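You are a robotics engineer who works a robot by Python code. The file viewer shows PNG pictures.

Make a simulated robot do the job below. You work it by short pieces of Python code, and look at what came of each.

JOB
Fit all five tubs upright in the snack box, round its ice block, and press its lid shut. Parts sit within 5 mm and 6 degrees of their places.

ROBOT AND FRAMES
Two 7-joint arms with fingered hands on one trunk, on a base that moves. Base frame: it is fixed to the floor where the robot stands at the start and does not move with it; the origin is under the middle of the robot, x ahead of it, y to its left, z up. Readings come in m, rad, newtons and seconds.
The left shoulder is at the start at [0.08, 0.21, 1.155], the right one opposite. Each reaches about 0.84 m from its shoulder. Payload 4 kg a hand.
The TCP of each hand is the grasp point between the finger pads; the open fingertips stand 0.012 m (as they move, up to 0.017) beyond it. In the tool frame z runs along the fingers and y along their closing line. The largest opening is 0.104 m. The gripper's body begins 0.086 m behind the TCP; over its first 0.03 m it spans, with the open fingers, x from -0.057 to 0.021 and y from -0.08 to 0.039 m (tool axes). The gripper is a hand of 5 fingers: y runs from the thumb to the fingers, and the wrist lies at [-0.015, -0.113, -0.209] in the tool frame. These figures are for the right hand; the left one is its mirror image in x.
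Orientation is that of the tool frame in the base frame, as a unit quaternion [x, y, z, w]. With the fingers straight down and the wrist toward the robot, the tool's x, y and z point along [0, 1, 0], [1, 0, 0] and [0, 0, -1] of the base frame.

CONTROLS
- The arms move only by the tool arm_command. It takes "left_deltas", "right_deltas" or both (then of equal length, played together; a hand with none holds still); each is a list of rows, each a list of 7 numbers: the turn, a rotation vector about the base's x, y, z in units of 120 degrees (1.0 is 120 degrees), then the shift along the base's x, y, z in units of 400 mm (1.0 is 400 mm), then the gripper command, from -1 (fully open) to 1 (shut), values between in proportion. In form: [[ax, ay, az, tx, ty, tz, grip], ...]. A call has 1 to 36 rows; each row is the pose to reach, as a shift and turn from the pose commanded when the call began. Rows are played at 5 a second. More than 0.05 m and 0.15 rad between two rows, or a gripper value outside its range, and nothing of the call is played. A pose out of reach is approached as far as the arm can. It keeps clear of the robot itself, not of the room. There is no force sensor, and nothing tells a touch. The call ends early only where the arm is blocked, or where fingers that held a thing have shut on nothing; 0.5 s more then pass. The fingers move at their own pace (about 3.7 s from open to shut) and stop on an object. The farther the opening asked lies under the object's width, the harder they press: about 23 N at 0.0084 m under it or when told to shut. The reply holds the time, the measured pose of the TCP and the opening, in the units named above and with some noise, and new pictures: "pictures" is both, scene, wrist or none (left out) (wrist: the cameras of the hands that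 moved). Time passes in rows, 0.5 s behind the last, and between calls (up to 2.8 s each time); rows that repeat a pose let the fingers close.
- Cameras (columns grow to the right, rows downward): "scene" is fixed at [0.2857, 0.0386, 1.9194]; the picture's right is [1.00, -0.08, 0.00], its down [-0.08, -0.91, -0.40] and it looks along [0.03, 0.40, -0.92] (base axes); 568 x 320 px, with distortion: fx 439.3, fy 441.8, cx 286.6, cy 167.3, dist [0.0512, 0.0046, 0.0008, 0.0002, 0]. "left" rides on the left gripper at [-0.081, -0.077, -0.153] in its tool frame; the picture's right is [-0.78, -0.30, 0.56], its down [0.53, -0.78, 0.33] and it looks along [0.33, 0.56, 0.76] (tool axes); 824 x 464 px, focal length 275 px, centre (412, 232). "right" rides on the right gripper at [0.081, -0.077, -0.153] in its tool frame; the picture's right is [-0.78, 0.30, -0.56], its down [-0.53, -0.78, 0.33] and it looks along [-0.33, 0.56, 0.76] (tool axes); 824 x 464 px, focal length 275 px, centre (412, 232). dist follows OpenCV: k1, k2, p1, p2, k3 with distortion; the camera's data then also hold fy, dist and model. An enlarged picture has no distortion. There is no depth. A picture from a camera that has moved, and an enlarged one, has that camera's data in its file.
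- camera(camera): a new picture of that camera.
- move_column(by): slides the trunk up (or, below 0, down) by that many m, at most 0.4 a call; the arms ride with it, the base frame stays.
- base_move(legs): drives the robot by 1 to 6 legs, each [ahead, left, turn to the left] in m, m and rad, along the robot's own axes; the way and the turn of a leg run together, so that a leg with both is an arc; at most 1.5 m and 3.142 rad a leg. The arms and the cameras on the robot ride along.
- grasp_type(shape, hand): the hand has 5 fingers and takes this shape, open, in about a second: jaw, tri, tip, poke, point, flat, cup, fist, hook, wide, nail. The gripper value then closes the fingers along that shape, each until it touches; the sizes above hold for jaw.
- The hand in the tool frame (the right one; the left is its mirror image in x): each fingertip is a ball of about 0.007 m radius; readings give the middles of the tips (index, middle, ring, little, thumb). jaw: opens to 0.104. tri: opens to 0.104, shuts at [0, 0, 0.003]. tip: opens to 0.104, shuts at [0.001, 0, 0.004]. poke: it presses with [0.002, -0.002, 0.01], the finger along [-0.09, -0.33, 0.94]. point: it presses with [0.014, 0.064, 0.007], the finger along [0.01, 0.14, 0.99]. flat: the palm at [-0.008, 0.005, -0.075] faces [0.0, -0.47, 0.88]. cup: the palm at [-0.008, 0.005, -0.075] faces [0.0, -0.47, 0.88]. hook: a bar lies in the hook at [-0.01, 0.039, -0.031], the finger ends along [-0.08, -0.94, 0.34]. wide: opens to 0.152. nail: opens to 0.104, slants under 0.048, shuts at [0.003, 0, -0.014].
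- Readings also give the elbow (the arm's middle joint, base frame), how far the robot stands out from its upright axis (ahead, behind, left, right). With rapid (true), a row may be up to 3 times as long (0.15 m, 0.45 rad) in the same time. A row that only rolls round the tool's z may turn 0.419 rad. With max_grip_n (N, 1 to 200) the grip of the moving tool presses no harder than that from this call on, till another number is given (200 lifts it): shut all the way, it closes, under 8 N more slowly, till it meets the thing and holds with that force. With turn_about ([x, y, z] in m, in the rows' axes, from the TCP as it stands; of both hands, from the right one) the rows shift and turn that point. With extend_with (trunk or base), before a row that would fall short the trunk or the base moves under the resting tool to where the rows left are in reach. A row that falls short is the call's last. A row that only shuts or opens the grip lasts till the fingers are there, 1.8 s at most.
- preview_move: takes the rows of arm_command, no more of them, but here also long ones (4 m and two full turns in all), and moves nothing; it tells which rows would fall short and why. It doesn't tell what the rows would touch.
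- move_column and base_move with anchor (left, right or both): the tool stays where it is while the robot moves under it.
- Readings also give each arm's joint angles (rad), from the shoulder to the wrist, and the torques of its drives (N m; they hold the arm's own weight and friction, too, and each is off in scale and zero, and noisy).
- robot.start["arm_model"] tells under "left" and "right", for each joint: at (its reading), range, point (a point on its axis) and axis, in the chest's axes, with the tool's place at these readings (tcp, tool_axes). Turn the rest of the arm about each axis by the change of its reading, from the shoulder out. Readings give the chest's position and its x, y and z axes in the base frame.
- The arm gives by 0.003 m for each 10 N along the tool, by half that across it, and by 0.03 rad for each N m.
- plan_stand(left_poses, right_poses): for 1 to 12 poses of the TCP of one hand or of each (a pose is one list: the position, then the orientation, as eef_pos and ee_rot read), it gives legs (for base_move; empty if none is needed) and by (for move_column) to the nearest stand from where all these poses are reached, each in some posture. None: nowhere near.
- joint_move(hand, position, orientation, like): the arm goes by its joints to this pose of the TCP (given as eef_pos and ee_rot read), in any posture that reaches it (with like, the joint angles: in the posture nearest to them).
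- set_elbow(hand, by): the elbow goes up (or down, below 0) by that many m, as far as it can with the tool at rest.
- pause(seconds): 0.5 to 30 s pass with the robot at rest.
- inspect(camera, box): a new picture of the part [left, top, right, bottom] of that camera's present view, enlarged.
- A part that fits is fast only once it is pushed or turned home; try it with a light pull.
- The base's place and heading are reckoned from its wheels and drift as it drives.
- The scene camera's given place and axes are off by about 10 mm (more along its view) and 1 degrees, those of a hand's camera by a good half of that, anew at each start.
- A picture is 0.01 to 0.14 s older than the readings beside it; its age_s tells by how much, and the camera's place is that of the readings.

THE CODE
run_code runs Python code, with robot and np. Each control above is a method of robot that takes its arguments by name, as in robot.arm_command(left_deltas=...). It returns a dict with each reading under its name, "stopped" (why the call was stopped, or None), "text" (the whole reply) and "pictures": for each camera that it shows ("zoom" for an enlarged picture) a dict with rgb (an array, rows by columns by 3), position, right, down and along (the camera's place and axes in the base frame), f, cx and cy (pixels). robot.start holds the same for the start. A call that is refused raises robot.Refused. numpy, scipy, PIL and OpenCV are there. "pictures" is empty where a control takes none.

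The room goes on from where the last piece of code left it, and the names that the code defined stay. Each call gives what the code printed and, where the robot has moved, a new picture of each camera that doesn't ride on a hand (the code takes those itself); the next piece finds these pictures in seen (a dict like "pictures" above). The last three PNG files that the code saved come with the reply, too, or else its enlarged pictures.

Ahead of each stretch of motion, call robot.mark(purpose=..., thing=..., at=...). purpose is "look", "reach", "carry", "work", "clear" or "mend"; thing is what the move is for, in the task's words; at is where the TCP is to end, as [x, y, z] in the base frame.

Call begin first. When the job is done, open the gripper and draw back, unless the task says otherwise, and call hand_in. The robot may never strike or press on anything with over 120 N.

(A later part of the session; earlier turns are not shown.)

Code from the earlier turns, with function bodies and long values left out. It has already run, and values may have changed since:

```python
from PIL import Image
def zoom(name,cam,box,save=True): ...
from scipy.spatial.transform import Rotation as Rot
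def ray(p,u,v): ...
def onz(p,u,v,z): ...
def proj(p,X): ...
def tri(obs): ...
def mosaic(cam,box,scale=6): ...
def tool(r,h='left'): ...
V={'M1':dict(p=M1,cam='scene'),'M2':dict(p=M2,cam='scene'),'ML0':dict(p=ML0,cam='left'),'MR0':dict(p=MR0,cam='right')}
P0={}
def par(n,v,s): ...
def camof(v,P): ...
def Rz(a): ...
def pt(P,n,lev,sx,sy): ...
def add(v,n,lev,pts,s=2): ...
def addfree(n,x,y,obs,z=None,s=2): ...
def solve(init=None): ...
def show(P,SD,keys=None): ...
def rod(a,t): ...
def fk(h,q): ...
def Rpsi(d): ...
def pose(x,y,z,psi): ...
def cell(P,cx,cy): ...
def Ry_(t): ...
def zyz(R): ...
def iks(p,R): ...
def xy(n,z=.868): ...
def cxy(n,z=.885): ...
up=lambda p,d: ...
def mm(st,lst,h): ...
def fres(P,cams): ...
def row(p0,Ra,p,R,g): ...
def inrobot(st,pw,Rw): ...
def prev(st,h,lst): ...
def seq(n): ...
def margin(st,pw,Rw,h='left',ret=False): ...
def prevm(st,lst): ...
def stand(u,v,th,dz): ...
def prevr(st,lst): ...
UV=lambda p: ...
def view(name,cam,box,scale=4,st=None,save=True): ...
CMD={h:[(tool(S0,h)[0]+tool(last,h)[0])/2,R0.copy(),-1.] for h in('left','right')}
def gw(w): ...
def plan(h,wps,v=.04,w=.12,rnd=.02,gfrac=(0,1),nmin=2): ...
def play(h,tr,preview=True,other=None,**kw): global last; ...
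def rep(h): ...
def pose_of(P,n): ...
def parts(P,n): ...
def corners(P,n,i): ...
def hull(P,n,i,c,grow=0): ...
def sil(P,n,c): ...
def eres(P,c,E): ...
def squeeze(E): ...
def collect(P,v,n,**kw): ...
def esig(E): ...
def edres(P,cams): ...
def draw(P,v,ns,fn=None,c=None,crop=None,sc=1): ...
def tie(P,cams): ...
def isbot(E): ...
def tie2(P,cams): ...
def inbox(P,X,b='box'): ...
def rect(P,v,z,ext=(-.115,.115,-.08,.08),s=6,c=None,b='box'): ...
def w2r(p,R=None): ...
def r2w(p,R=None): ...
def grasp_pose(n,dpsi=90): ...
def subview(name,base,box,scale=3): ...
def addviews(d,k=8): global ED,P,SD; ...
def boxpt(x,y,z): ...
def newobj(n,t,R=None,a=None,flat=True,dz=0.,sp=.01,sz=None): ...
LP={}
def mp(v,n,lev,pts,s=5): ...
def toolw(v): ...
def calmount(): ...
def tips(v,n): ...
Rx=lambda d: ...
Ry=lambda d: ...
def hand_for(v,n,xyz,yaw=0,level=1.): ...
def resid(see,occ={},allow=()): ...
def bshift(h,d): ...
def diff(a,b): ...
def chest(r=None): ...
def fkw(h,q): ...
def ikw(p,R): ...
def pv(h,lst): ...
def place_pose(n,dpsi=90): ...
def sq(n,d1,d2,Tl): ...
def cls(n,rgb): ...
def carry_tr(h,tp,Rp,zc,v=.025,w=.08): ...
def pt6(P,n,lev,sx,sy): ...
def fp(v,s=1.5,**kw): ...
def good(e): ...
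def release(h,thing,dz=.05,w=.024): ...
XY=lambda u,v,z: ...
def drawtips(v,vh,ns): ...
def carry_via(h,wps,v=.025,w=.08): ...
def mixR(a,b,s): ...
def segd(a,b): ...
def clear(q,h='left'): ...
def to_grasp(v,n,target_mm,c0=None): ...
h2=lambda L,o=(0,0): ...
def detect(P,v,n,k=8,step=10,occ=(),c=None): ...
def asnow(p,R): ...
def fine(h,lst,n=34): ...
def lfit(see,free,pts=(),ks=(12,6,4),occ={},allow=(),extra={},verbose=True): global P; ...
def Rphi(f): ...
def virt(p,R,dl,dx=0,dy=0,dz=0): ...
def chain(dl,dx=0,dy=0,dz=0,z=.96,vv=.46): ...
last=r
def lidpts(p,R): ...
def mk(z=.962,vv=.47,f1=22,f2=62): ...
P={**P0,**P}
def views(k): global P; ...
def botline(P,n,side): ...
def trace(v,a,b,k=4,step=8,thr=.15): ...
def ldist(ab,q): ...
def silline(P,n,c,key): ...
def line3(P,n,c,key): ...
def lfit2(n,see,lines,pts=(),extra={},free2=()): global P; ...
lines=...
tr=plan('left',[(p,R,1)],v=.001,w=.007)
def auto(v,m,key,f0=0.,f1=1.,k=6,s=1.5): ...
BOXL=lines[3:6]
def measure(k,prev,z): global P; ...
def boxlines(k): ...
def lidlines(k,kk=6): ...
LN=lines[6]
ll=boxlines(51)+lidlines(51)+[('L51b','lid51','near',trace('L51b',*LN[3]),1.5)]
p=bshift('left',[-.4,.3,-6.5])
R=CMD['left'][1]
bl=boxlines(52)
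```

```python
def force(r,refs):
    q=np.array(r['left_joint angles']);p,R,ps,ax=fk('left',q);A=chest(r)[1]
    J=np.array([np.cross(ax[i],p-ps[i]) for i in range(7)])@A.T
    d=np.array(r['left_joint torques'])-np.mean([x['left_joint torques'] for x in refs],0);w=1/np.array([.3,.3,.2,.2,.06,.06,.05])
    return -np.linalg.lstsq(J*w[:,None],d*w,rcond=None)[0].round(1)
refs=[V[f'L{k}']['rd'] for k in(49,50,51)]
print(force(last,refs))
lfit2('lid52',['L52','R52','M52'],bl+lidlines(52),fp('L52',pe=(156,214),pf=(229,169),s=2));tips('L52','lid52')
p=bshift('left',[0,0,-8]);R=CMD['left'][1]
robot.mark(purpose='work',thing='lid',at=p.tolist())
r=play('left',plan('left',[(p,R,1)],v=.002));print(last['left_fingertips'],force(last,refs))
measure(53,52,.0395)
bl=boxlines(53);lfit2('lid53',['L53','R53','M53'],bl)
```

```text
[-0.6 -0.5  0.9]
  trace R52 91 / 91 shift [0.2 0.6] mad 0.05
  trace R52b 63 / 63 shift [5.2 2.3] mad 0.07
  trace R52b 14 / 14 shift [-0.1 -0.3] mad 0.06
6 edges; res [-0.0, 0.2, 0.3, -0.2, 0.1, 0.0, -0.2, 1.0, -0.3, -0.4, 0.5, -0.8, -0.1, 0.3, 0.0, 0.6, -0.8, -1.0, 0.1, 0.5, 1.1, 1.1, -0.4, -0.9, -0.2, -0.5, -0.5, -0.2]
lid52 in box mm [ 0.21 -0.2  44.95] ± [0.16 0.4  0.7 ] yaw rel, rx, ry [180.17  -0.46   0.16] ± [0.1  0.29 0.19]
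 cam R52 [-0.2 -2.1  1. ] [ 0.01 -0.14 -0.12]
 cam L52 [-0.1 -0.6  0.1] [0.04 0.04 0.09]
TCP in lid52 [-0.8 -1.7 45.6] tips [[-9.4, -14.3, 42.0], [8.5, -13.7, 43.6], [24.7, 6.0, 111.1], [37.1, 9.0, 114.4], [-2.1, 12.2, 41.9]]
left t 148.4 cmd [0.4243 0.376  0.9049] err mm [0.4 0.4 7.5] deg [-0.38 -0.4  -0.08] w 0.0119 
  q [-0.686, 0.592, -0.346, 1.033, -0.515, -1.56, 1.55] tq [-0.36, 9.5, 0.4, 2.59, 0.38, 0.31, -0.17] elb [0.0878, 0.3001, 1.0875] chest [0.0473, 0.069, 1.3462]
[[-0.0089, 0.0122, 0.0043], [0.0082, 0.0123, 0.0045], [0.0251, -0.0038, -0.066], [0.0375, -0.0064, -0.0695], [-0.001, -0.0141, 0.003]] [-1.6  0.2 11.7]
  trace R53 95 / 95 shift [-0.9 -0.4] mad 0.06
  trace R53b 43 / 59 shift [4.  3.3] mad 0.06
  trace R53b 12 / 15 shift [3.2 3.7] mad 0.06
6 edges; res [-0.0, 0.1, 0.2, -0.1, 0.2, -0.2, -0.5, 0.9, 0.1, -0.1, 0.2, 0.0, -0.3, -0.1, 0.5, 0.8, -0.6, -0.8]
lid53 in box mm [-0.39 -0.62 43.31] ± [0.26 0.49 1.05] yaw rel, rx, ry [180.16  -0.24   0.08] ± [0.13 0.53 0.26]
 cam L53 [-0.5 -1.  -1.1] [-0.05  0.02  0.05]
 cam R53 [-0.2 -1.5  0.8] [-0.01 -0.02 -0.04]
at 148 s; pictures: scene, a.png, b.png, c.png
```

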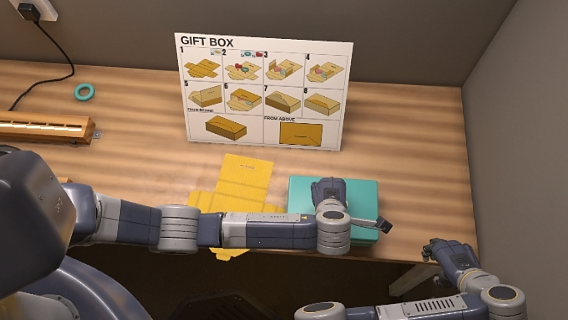

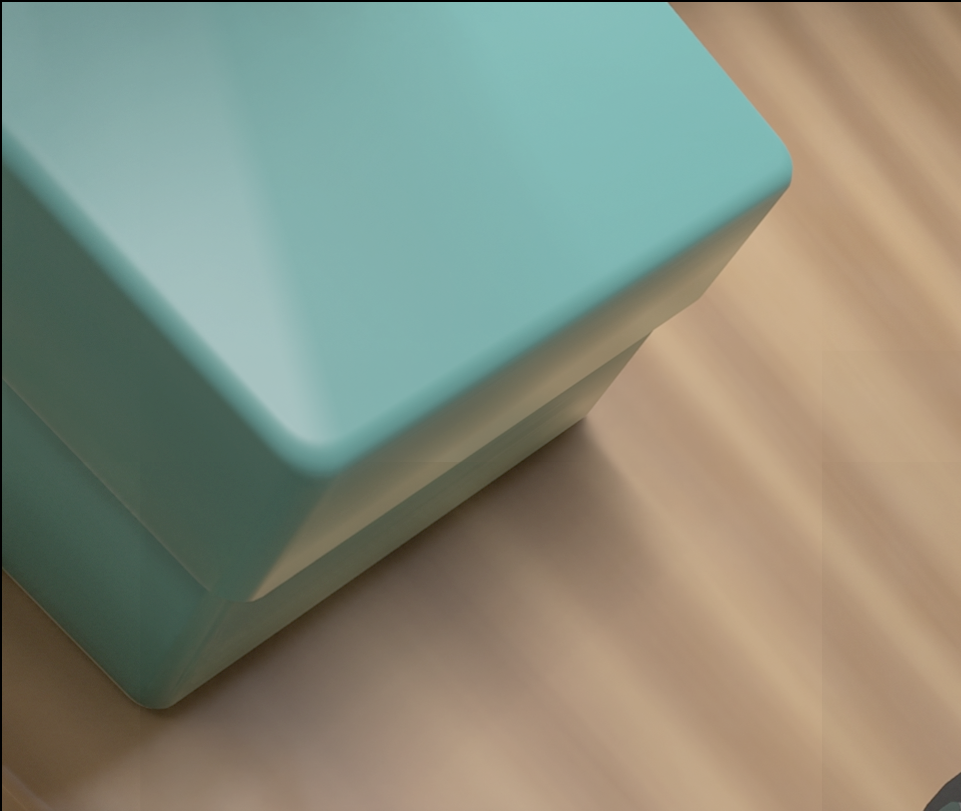

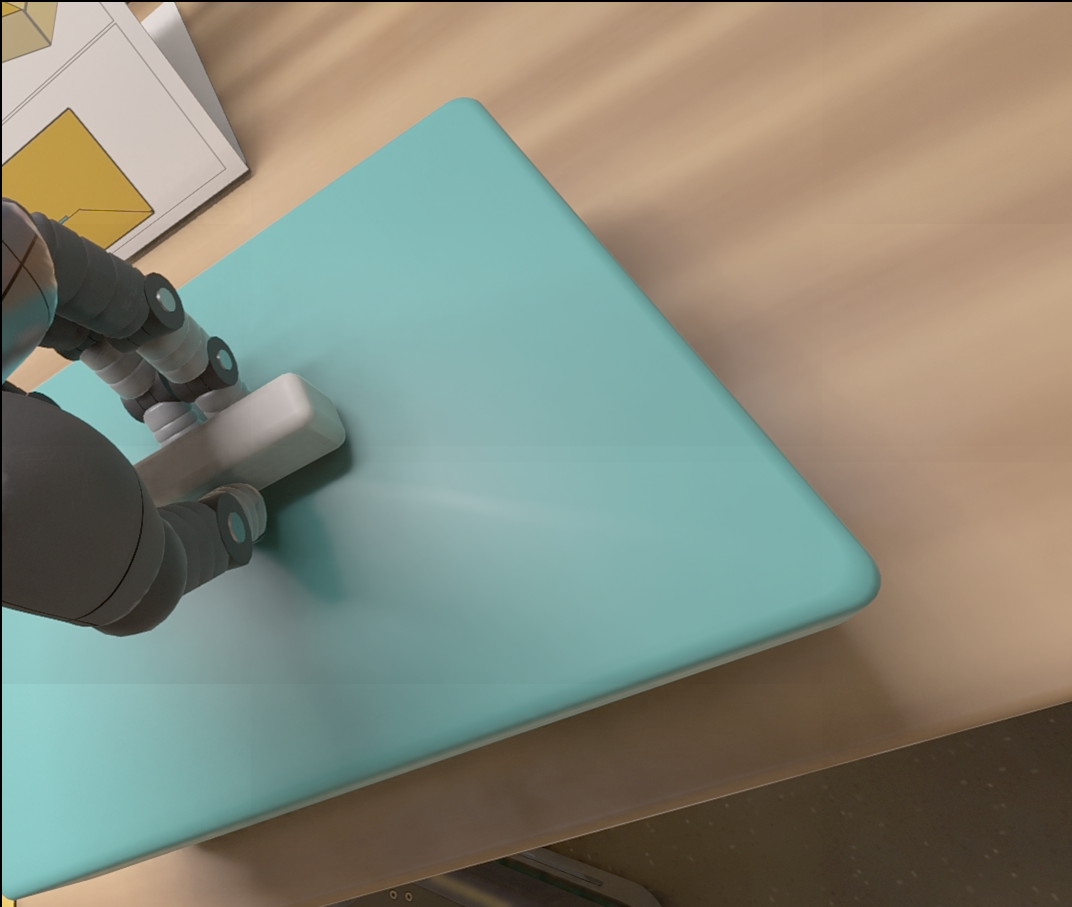

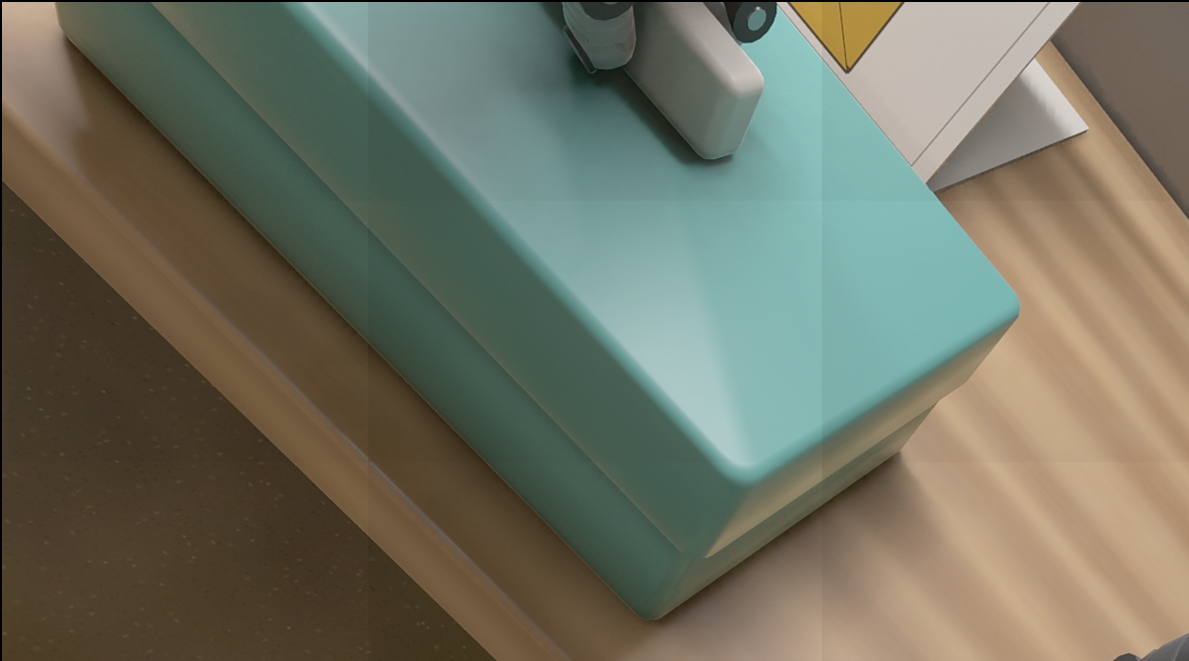

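```python
def boxlines(k): return [(v.replace('50',str(k)),m,key,trace(v.replace('50',str(k)),q[0],q[0]+(q[1]-q[0])*(.55 if key==(1,1,0) else 1),k=10),s) for v,m,key,q,s in BOXL]
lfit2('lid53',['L53','R53','M53'],boxlines(53)+lidlines(53),fp('L53',pe=(153,212),pf=(226,167),s=2))
p=bshift('left',[0,0,-7]);R=CMD['left'][1]
robot.mark(purpose='work',thing='lid',at=p.tolist())
r=play('left',plan('left',[(p,R,1)],v=.002));print(last['left_fingertips'],force(last,refs))
measure(54,53,.0433+last['left_eef_pos'][2]-V['L53']['rd']['left_eef_pos'][2])
bl=boxlines(54);lfit2('lid54',['L54','R54','M54'],bl)
```

```text
trace R53 95 / 95 shift [-0.9 -0.4] mad 0.06
  trace R53b 59 / 59 shift [4.1 3.3] mad 0.06
  trace R53b 9 / 9 shift [3.2 3.4] mad 0.06
  trace R53 93 / 93 shift [2.8 3.5] mad 0.07
  trace R53b 63 / 63 shift [1.9 2. ] mad 0.03
  trace R53b 14 / 14 shift [-0.5 -0.5] mad 0.01
6 edges; res [-0.1, 0.3, 0.3, -0.3, 0.1, -0.0, -0.4, 0.9, -0.4, -0.7, 0.4, -0.5, 0.2, 0.4, 0.1, 0.7, -0.6, -0.9, 0.3, 0.7, 0.9, 1.1, -0.5, -0.8, -0.3, -0.3, -0.3, 0.1]
lid53 in box mm [-0.39 -0.56 43.55] ± [0.17 0.4  0.7 ] yaw rel, rx, ry [180.2    0.08   0.04] ± [0.1  0.27 0.19]
 cam L53 [-0.4 -1.6 -0.5] [-0.02  0.06  0.13]
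 cam R53 [-0.9 -1.9  0.7] [ 0.04 -0.09 -0.1 ]
left t 149.7 cmd [0.4243 0.376  0.8979] err mm [ 1.1  0.4 13.2] deg [-0.39 -0.62 -0.2 ] w 0.0121 
  q [-0.686, 0.597, -0.344, 1.019, -0.511, -1.55, 1.553] tq [0.46, 5.71, 0.75, 0.25, 1.04, 0.8, -0.18] elb [0.0892, 0.2967, 1.0849] chest [0.0449, 0.0665, 1.3465]
[[-0.0089, 0.0122, 0.0043], [0.0087, 0.0114, 0.0028], [0.0251, -0.0038, -0.066], [0.0375, -0.0064, -0.0695], [0.0007, -0.0137, 0.0021]] [-4.8 -2.  21.3]
  trace R54 95 / 95 shift [-1.4 -0.7] mad 0.07
  trace R54b 59 / 59 shift [8.6 7. ] mad 0.06
  trace R54b 9 / 9 shift [6.7 7. ] mad 0.05
6 edges; res [-0.0, 0.1, 0.2, -0.1, 0.1, -0.1, -0.5, 0.9, 0.0, -0.0, 0.3, -0.2, -0.2, -0.3, 0.5, 0.8, -0.5, -0.9]
lid54 in box mm [ 0.06 -0.39 42.24] ± [0.26 0.48 1.04] yaw rel, rx, ry [180.14  -0.16   0.02] ± [0.13 0.52 0.26]
 cam L54 [-1.2 -0.2 -0.6] [-0.02  0.04  0.04]
 cam R54 [-0.9 -2.1  1.2] [ 0.    0.   -0.03]
at 150 s; pictures: scene, a.png, b.png, c.png
```

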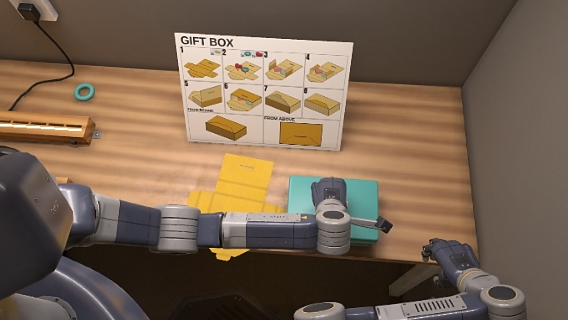

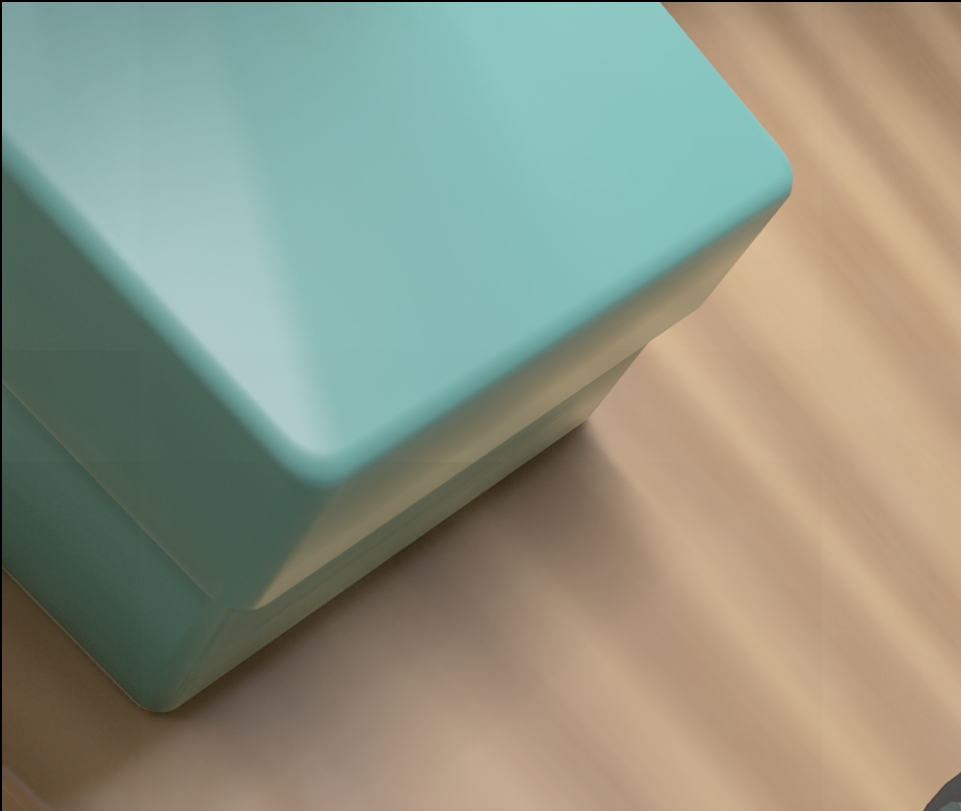

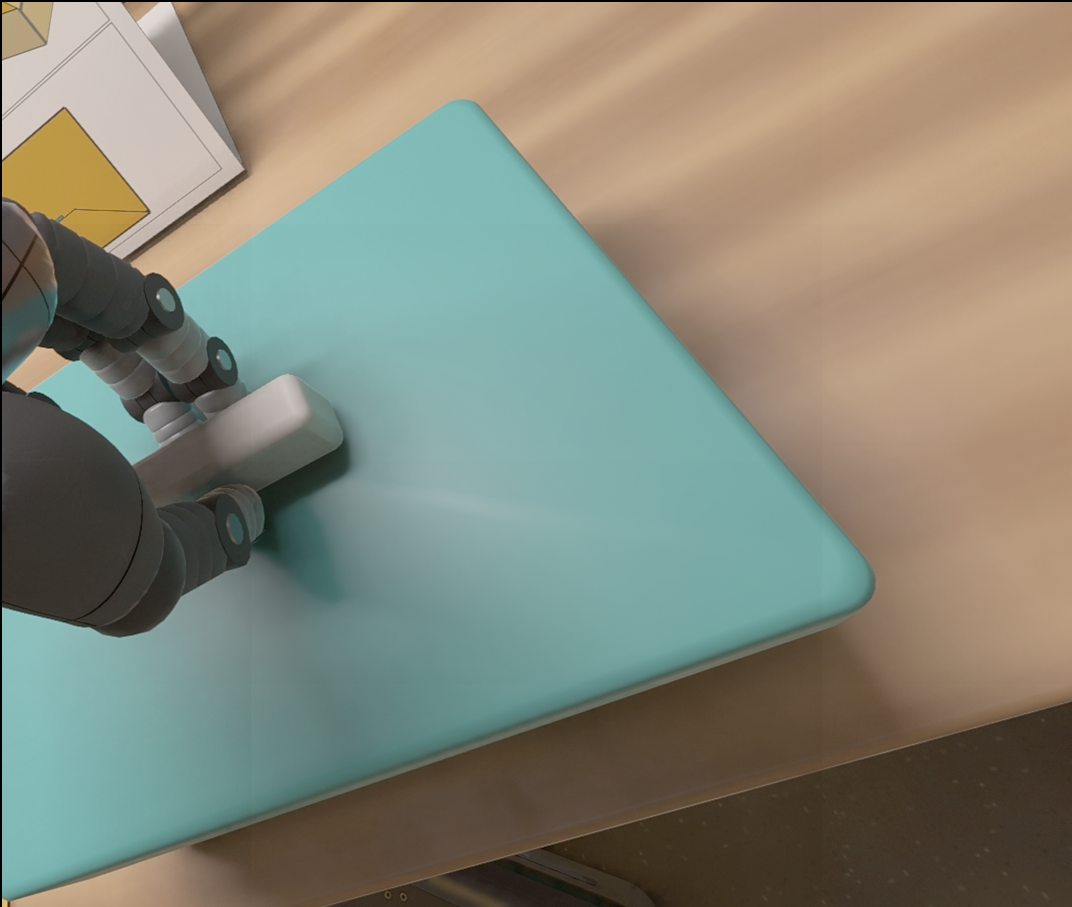

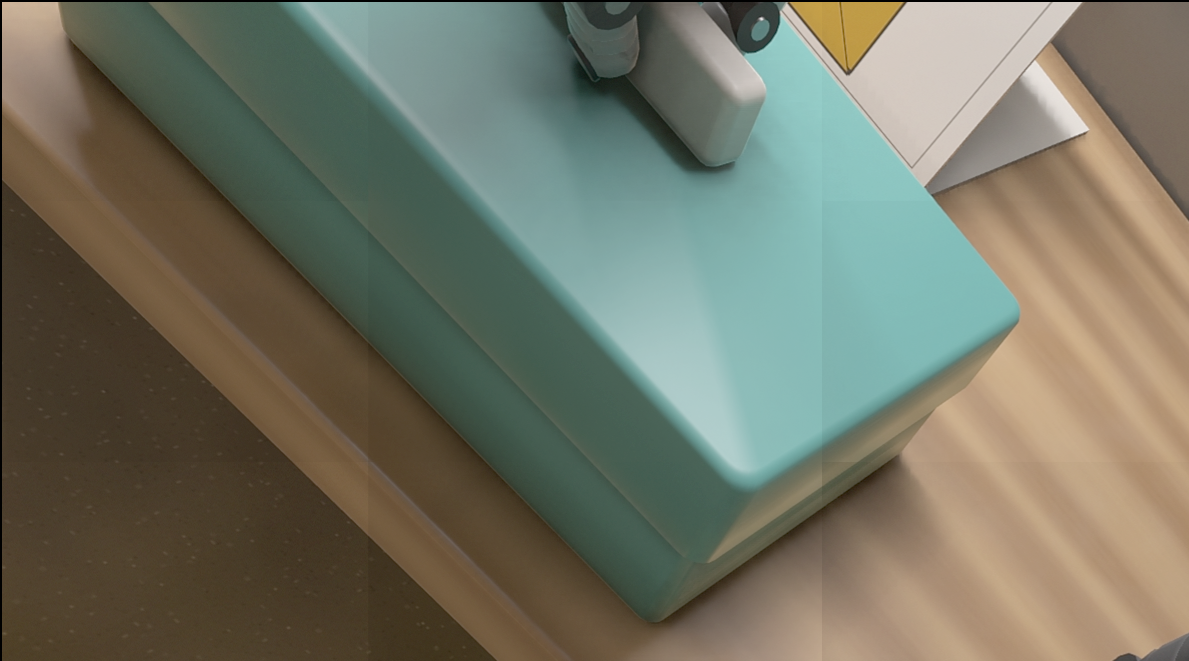

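```python
lfit2('lid54',['L54','R54','M54'],bl+lidlines(54),fp('L54',pe=(149,212),pf=(222,168),s=2))
def boxlines(k):
    global BOXL
    BOXL=[('R%d'%k+('b' if v[-1]=='b' else ''),m,key,q,s) for v,m,key,q,s in BOXL]
    BOXL=[(v,m,key,trace(v,*q,k=10),s) for v,m,key,q,s in BOXL];return list(BOXL)
BOXL=bl
p=CMD['left'][0]+[-.001,-.0003,-.007];R=CMD['left'][1]
robot.mark(purpose='work',thing='lid',at=p.tolist())
r=play('left',plan('left',[(p,R,1)],v=.002));print(last['left_fingertips'],force(last,refs))
measure(55,54,P['lid54_dz']+last['left_eef_pos'][2]-V['L54']['rd']['left_eef_pos'][2])
bl=boxlines(55);lfit2('lid55',['L55','R55','M55'],bl)
```

```text
trace R54 93 / 93 shift [2.6 2.8] mad 0.07
  trace R54b 62 / 62 shift [0.6 1.1] mad 0.08
  trace R54b 14 / 14 shift [-1.3 -1.8] mad 0.06
6 edges; res [-0.0, 0.2, 0.5, -0.3, 0.0, -0.0, -0.6, 0.7, -0.3, -0.5, 0.3, -0.6, 0.0, 0.2, 0.2, 0.8, -0.4, -0.8, 0.3, 0.5, 0.7, 1.0, -0.6, -1.1, -0.0, -0.4, 0.0, -0.4]
lid54 in box mm [ 0.04 -0.52 42.81] ± [0.16 0.39 0.7 ] yaw rel, rx, ry [180.17   0.09   0.  ] ± [0.1  0.28 0.19]
 cam L54 [-1.   0.1 -0.8] [0.01 0.04 0.07]
 cam R54 [-1.3 -2.9  1.5] [ 0.06 -0.03 -0.08]
left t 151.1 cmd [0.4233 0.3757 0.8909] err mm [ 2.3  0.5 19.5] deg [-0.31 -1.09 -0.34] w 0.0127 
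  q [-0.686, 0.593, -0.342, 1.021, -0.513, -1.541, 1.559] tq [1.11, -1.41, 0.36, -3.79, 2.31, 0.65, -0.39] elb [0.0892, 0.2967, 1.0849] chest [0.0434, 0.0655, 1.3458]
[[-0.0093, 0.0134, 0.0038], [0.0091, 0.0133, 0.0036], [0.0251, -0.0038, -0.066], [0.0375, -0.0064, -0.0695], [-0.0001, -0.0131, 0.0014]] [-5.5 -3.4 34.5]
  trace R55 95 / 95 shift [-0.8 -0.3] mad 0.06
  trace R55b 59 / 59 shift [5.3 4.3] mad 0.06
  trace R55b 9 / 9 shift [3.9 4.2] mad 0.06
6 edges; res [0.0, 0.0, 0.2, -0.1, 0.1, -0.2, -0.5, 0.9, -0.1, 0.1, 0.3, -0.0, -0.4, -0.1, 0.8, 0.6, -0.7, -0.9]
lid55 in box mm [ 0.06 -0.4  42.28] ± [0.26 0.49 1.05] yaw rel, rx, ry [180.14  -0.2   -0.02] ± [0.13 0.53 0.26]
 cam R55 [-0.1 -2.1  1.6] [ 0.   -0.05 -0.07]
 cam L55 [ 0.1 -0.8 -0.7] [-0.05  0.    0.07]
at 151 s; pictures: scene, a.png, b.png, c.png
```

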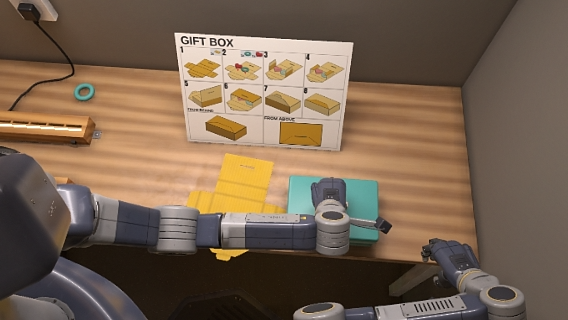

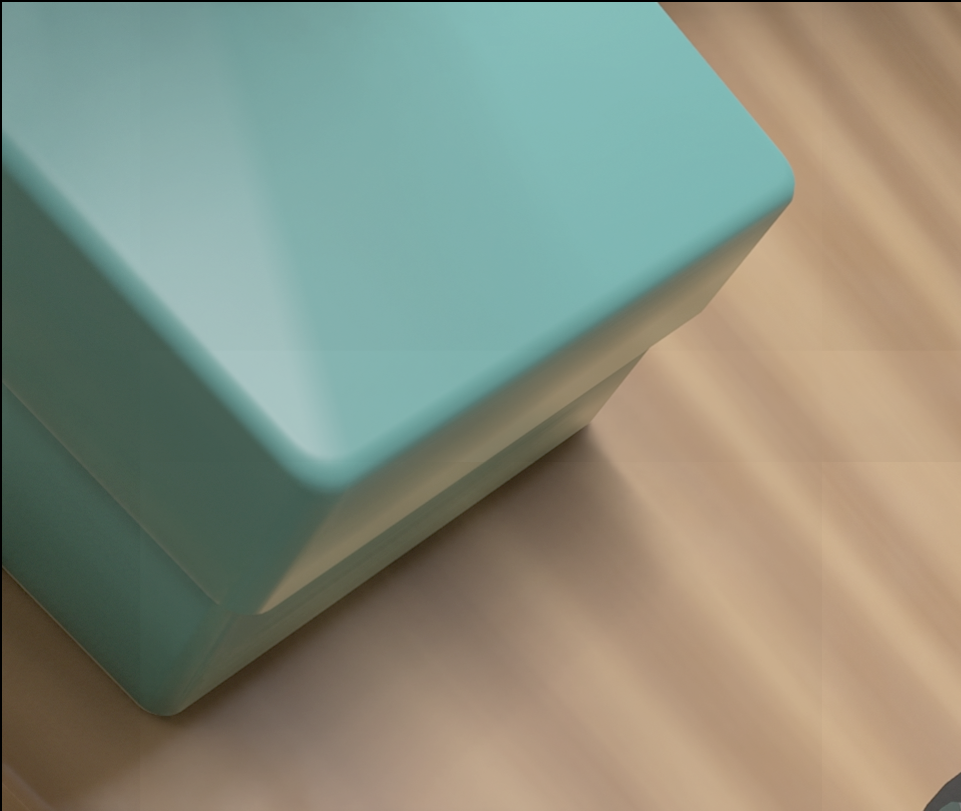

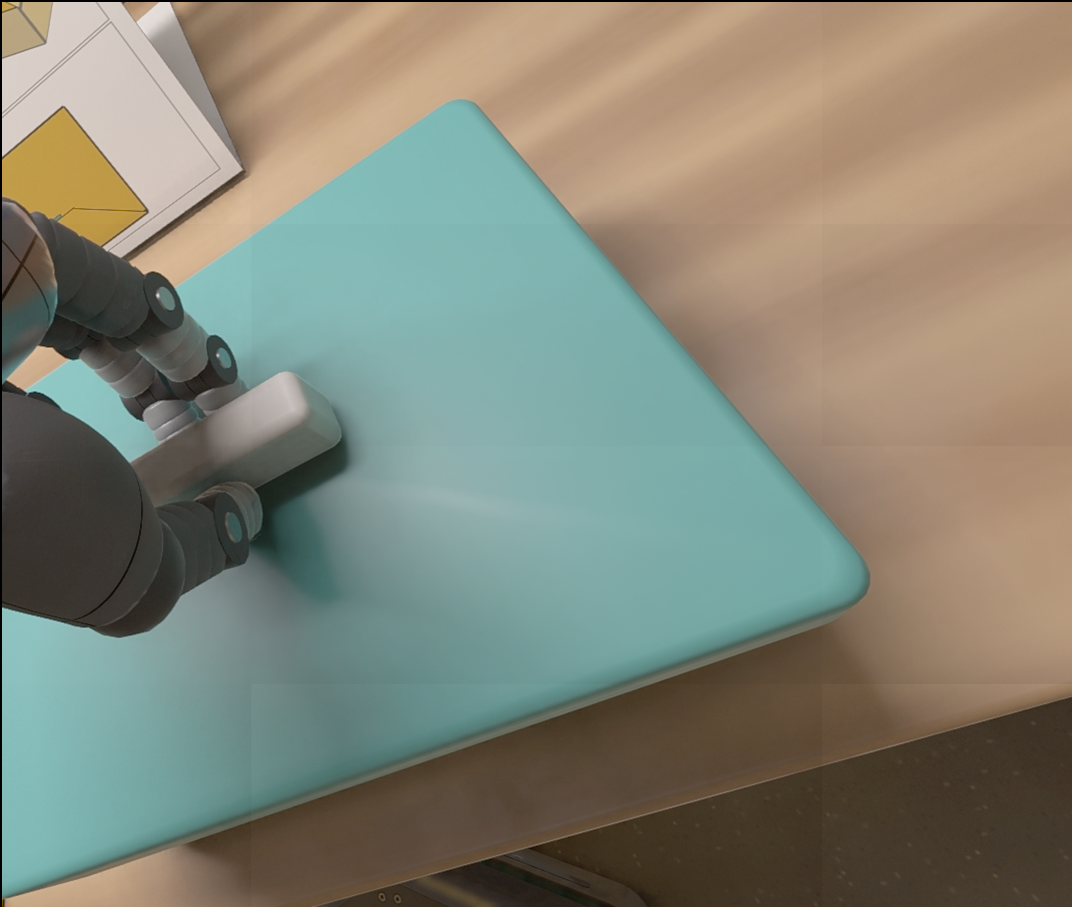

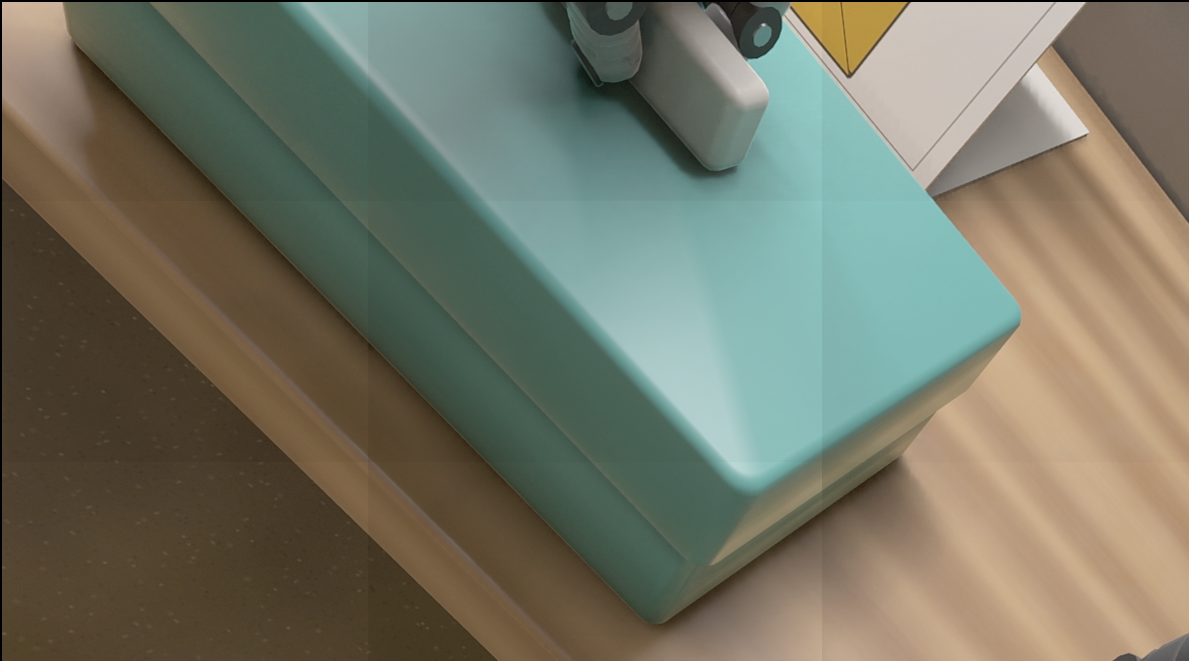

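```python
lfit2('lid55',['L55','R55','M55'],bl+lidlines(55),fp('L55',pe=(147,211),pf=(220,168),s=2))
p=np.array([.4242,.3757,.9140]);R=CMD['left'][1]
robot.mark(purpose='work',thing='lid',at=p.tolist())
r=play('left',plan('left',[(p,R,1)],v=.004));print(last['left_fingertips'],force(last,refs))
measure(56,52,P['lid54_dz']+last['left_eef_pos'][2]-V['L54']['rd']['left_eef_pos'][2])
BOXL=[(v,m,key,np.array([q[0],q[0]+(q[1]-q[0])*(.55 if key==(1,1,0) else 1)]),s) for v,m,key,q,s in lines[3:6]]
bl=boxlines(56);lfit2('lid56',['L56','R56','M56'],bl);diff('R52','R56')
```

```text
trace R55 94 / 94 shift [3. 3.] mad 0.01
  trace R55b 62 / 62 shift [1.6 1.4] mad 0.05
  trace R55b 14 / 14 shift [-1.  -1.3] mad 0.06
6 edges; res [-0.1, 0.2, 0.5, -0.3, 0.1, -0.1, -0.5, 0.8, -0.4, -0.4, 0.4, -0.7, -0.1, 0.5, 0.3, 0.7, -0.7, -0.9, 0.4, 0.6, 0.9, 0.9, -0.6, -1.0, -0.1, -0.0, 0.1, -0.4]
lid55 in box mm [ 0.05 -0.4  42.6 ] ± [0.17 0.4  0.71] yaw rel, rx, ry [180.17   0.1   -0.04] ± [0.1  0.28 0.19]
 cam R55 [-0.7 -2.8  1.7] [ 0.05 -0.1  -0.14]
 cam L55 [ 0.3 -0.7 -0.8] [-0.04  0.01  0.12]
left t 153.0 cmd [0.4242 0.3757 0.914 ] err mm [ 1.   0.2 -2. ] deg [-0.11  0.16 -0.06] w 0.0113 
  q [-0.689, 0.592, -0.346, 1.038, -0.517, -1.574, 1.545] tq [-0.72, 16.05, 0.23, 7.35, -1.26, -0.35, -0.1] elb [0.0879, 0.296, 1.0849] chest [0.0499, 0.0701, 1.3452]
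[[-0.0092, 0.0123, 0.0048], [0.008, 0.0129, 0.004], [0.0251, -0.0038, -0.066], [0.0375, -0.0064, -0.0695], [0.0007, -0.0144, 0.0034]] [ 2.8  2.1 -5.5]
  trace R56 95 / 95 shift [1.7 1.4] mad 0.07
  trace R56b 59 / 59 shift [-1.  -0.9] mad 0.04
  trace R56b 9 / 9 shift [-1.4 -1.5] mad 0.02
6 edges; res [-0.0, 0.1, 0.2, -0.1, 0.1, -0.2, -0.6, 0.8, -0.1, 0.1, 0.2, -0.1, -0.4, -0.2, 0.5, 0.7, -0.6, -0.8]
lid56 in box mm [ 0.06 -0.48 42.5 ] ± [0.26 0.49 1.06] yaw rel, rx, ry [180.13  -0.14   0.02] ± [0.13 0.52 0.25]
 cam R56 [-0.  -3.6  1.2] [-0.01 -0.05 -0.03]
 cam L56 [-0.8 -0.3 -0.6] [-0.03  0.03  0.07]
at 153 s; pictures: scene, b.png, c.png, d.png
```

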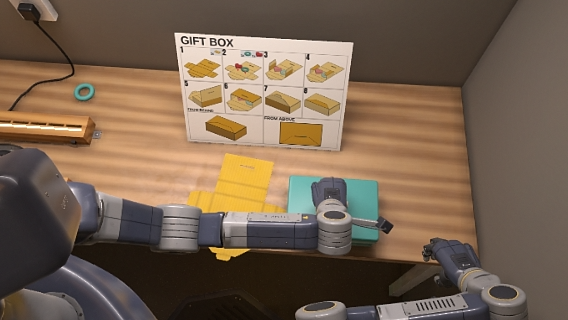

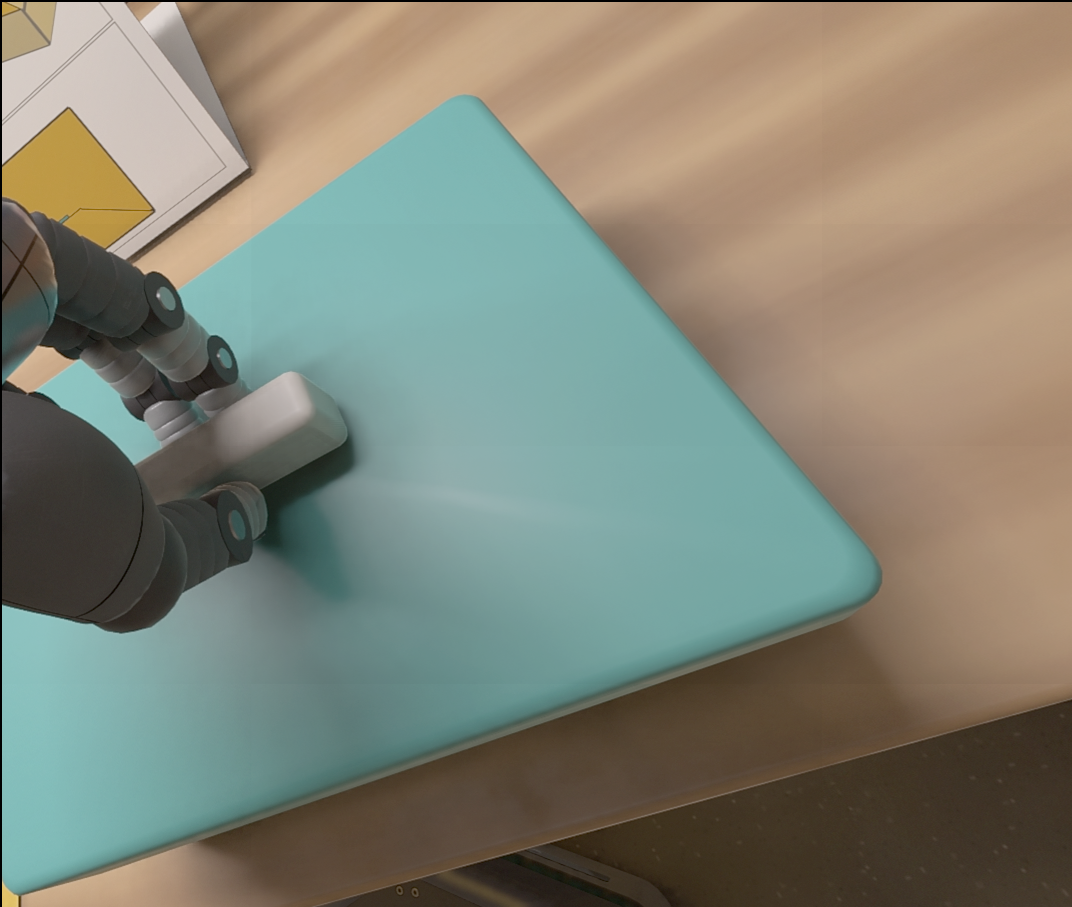

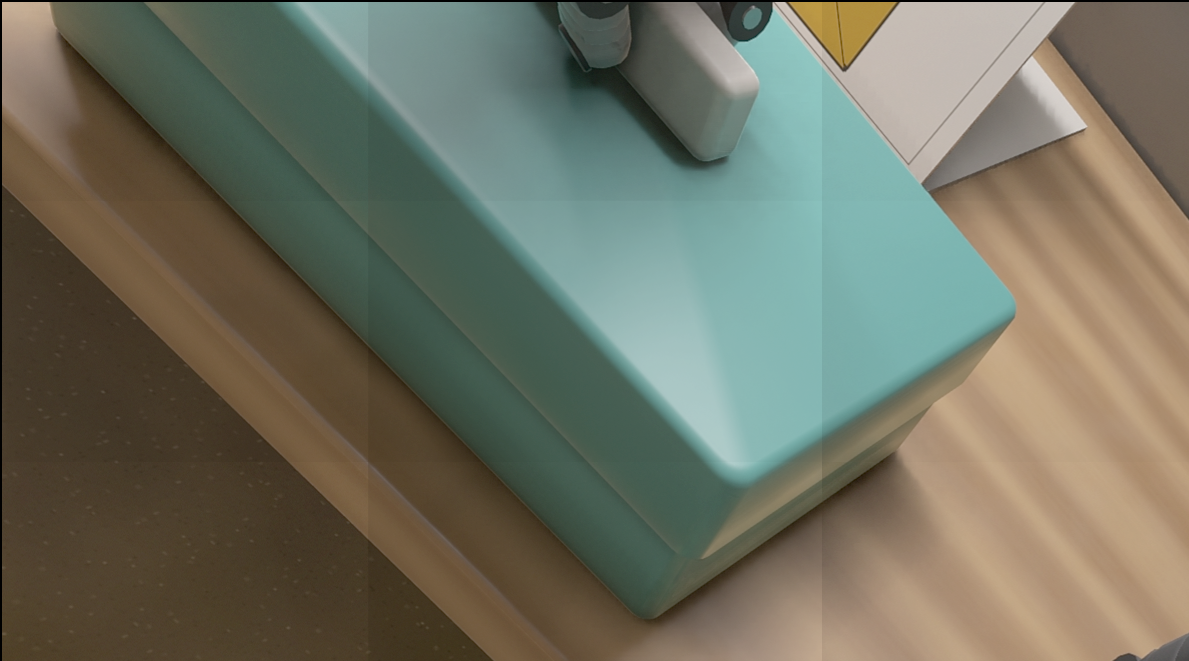

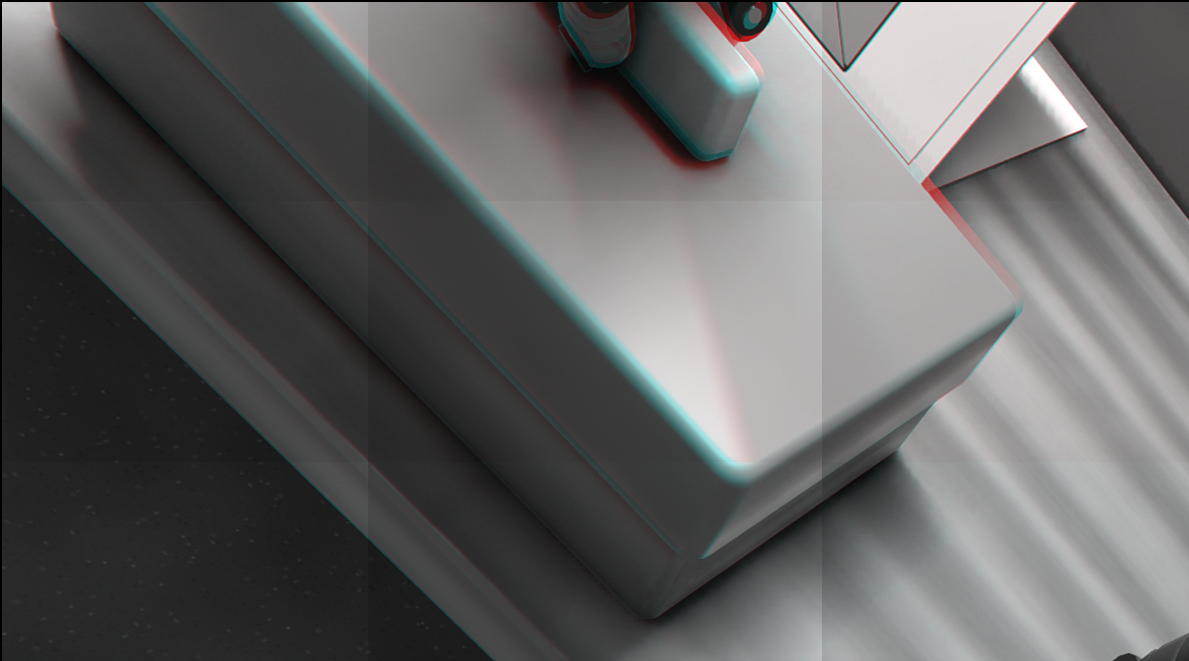

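```python
c0,R,_=CMD['left']
ep,eR=w2r(XY(.23,.42,1.02),Rphi(85))
robot.mark(purpose='clear',thing='lid',at=ep.tolist())
CMD['left'][2]=gw(.026)
tr=[(c0,R,gw(.026))]+plan('left',[(up(c0,.05),R,gw(.04)),(ep,eR,gw(.07))],v=.025,w=.1,rnd=.015)
r=play('left',tr)
view('R57','right',[130,0,470,190],3.5,'C');view('M57','scene',[265,160,395,260],6);view('L57','left',[0,0,824,464],1.5,'C')
```

```text
left t 156.6 cmd [0.2992 0.3715 1.02  ] err mm [0.7 0.4 0.1] deg [-0.1   0.13 -0.16] w 0.0685 
  q [-0.552, 0.316, -0.358, 1.833, -0.559, -1.918, 1.107] tq [-0.07, 9.56, 0.25, 4.49, -0.61, 0.4, -0.1] elb [0.01, 0.2961, 1.0525] chest [0.0473, 0.0703, 1.3466]
at 157 s; pictures: scene, R57.png, M57.png, L57.png
```

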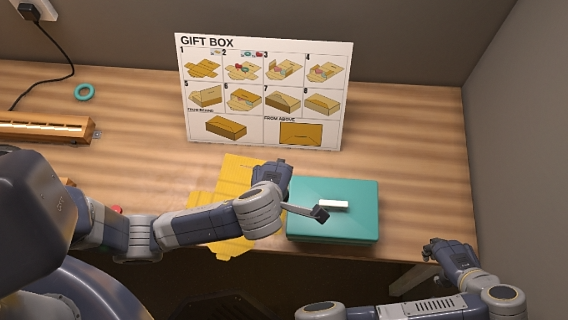

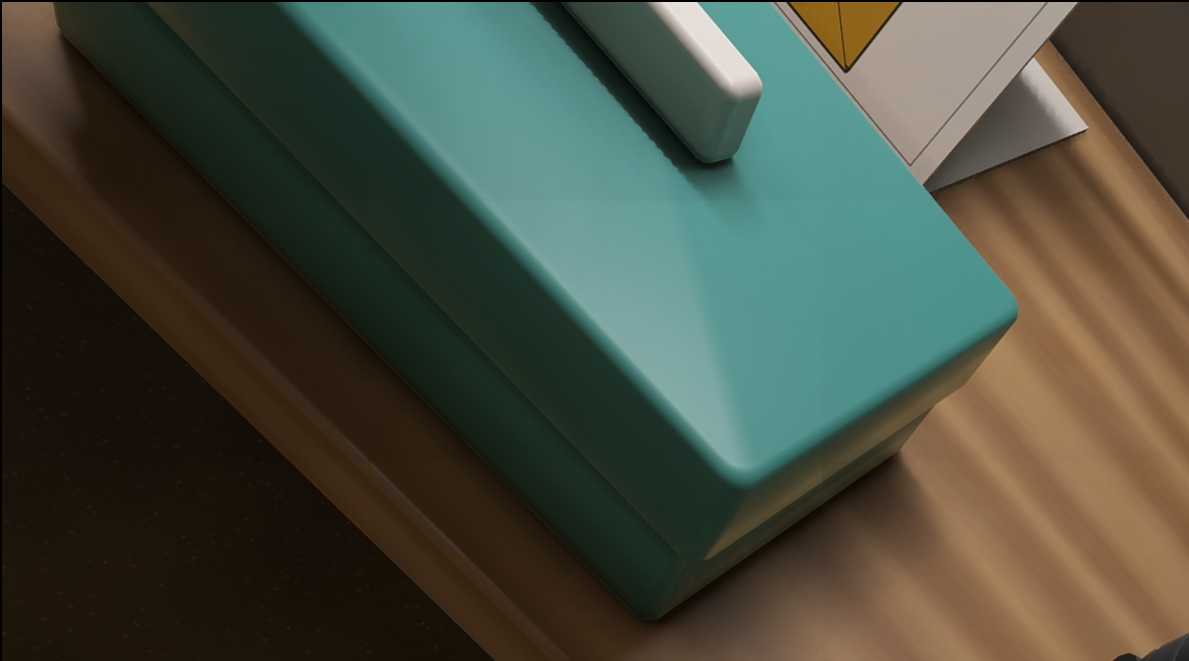

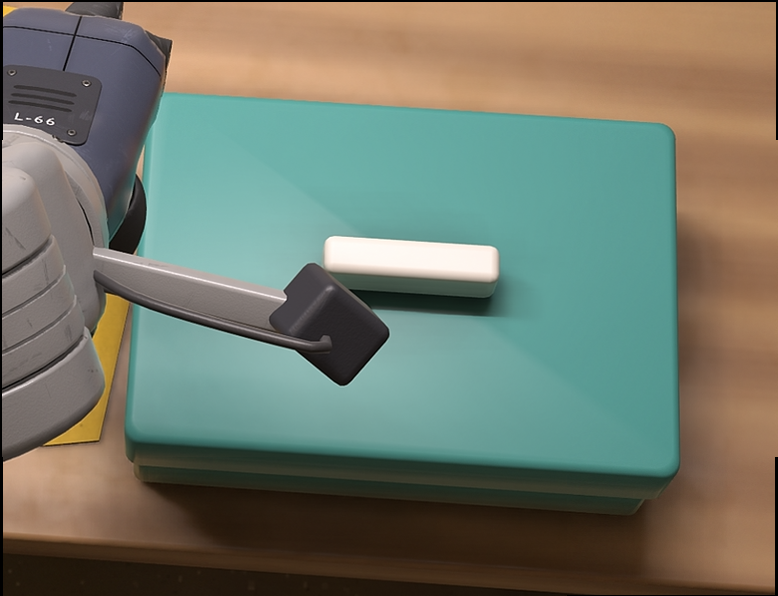

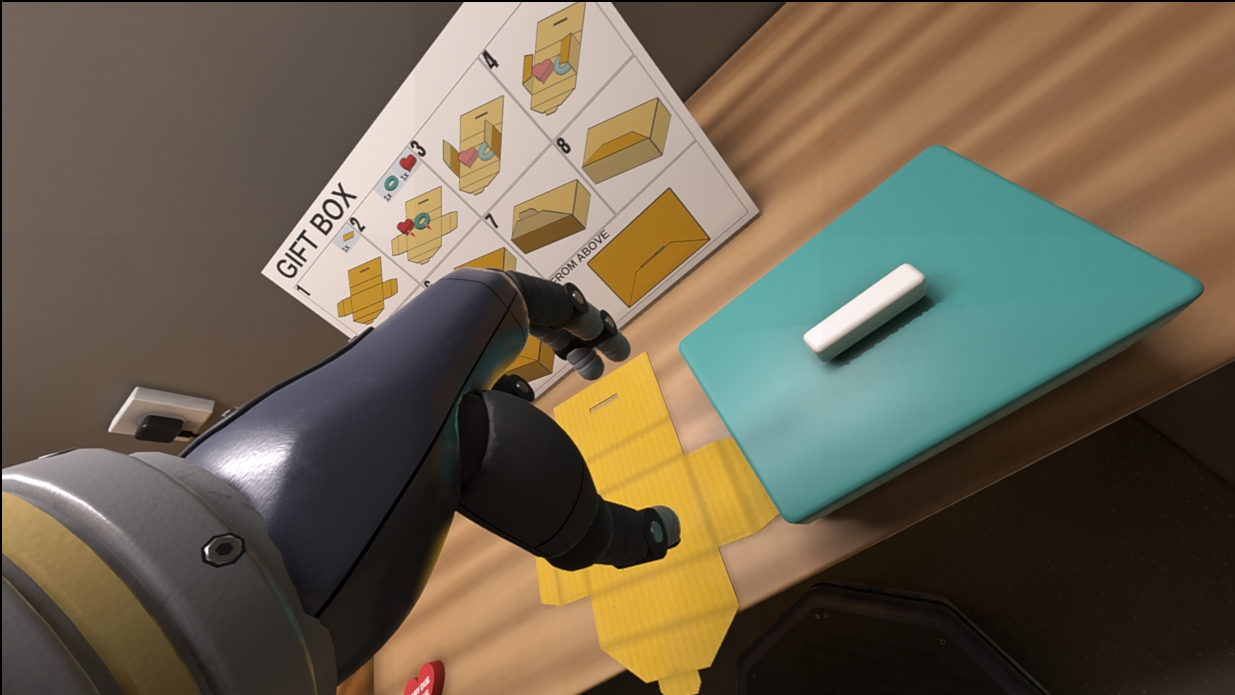

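```python
subview('R57b','R57',[290,60,450,195],6);P={**P0,**P}
newobj('lid57',boxpt(0,0,.044),a=P['box_a']+np.pi,flat=False)
for a in 'tr':
    for i in range(3): P[f'R57_{a}{i}']=P[f'R52_{a}{i}']
bl=boxlines(57);lfit2('lid57',['L57','R57','M57'],bl);lfit2('lid57',['L57','R57','M57'],bl+lidlines(57))
for k in (52,53,54,55,56,57): print(k,trace(f'M{k}',(520,115),(650,122),k=6).round(2).tolist())
diff('M55','M57')
```

```text
trace R57 95 / 95 shift [-1.4 -0.9] mad 0.06
  trace R57b 59 / 59 shift [4.  3.3] mad 0.07
  trace R57b 9 / 9 shift [3.4 3.8] mad 0.05
7 edges; res [-0.5, 0.1, 0.0, 0.2, -0.3, 0.1, -0.0, 0.0, -0.5, 0.6, 0.0, -0.1, 0.5, -0.4, -0.3, -0.1, 0.4, 0.9, -0.6, -0.7]
lid57 in box mm [ 0.03 -0.48 42.5 ] ± [0.3  0.45 0.98] yaw rel, rx, ry [180.17   0.04  -0.02] ± [0.14 0.48 0.37]
 cam L57 [-0.9 -1.3  0.4] [-0.02  0.03 -0.01]
 cam R57 [-0.9 -1.2  0.7] [ 0. -0.  0.]
  trace R57 93 / 93 shift [1.7 1.8] mad 0.0
  trace R57b 62 / 62 shift [0.9 1.4] mad 0.07
  trace R57b 14 / 14 shift [-0.9 -1.5] mad 0.07
7 edges; res [-0.4, 0.1, -0.0, 0.2, -0.0, -0.1, 0.1, 0.1, -0.4, 0.6, -0.1, -0.4, 0.7, -0.7, -0.1, 0.3, 0.2, 0.9, -0.5, -0.7, 0.2, 0.4, 0.5, 1.1, -0.5, -1.0]
lid57 in box mm [ 0.02 -0.48 42.67] ± [0.17 0.38 0.71] yaw rel, rx, ry [180.21   0.23  -0.06] ± [0.1  0.28 0.22]
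 cam L57 [-0.9 -1.3  0.6] [-0.05  0.03  0.02]
 cam R57 [-1.2 -1.5  0.7] [ 0.03 -0.02 -0.03]
  trace M52 17 / 17 shift [-3.9 -3.1] mad 0.08
52 [[520.21, 111.14], [650.16, 118.94]]
  trace M53 17 / 17 shift [-1.7 -0.6] mad 0.1
53 [[520.09, 113.26], [650.03, 121.38]]
  trace M54 17 / 17 shift [-1.2 -0. ] mad 0.09
54 [[520.06, 113.82], [650.0, 121.97]]
  trace M55 17 / 17 shift [-1.2 -0. ] mad 0.09
55 [[520.06, 113.82], [650.0, 121.97]]
  trace M56 17 / 17 shift [-1.2 -0.1] mad 0.14
56 [[520.06, 113.85], [650.01, 121.88]]
  trace M57 17 / 17 shift [-1.2 -0. ] mad 0.09
57 [[520.06, 113.82], [650.0, 121.97]]
at 157 s; pictures: d.png
```

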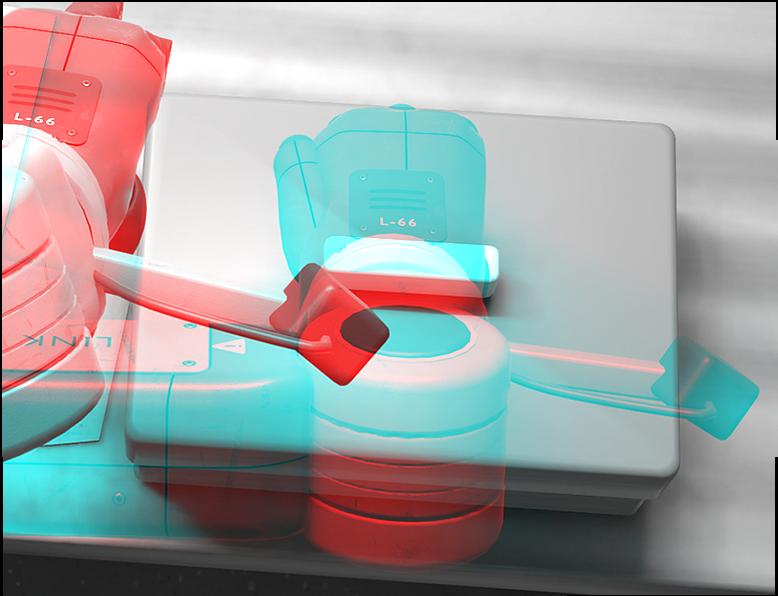

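Request:
hand_in()

```text
Handed in.
```

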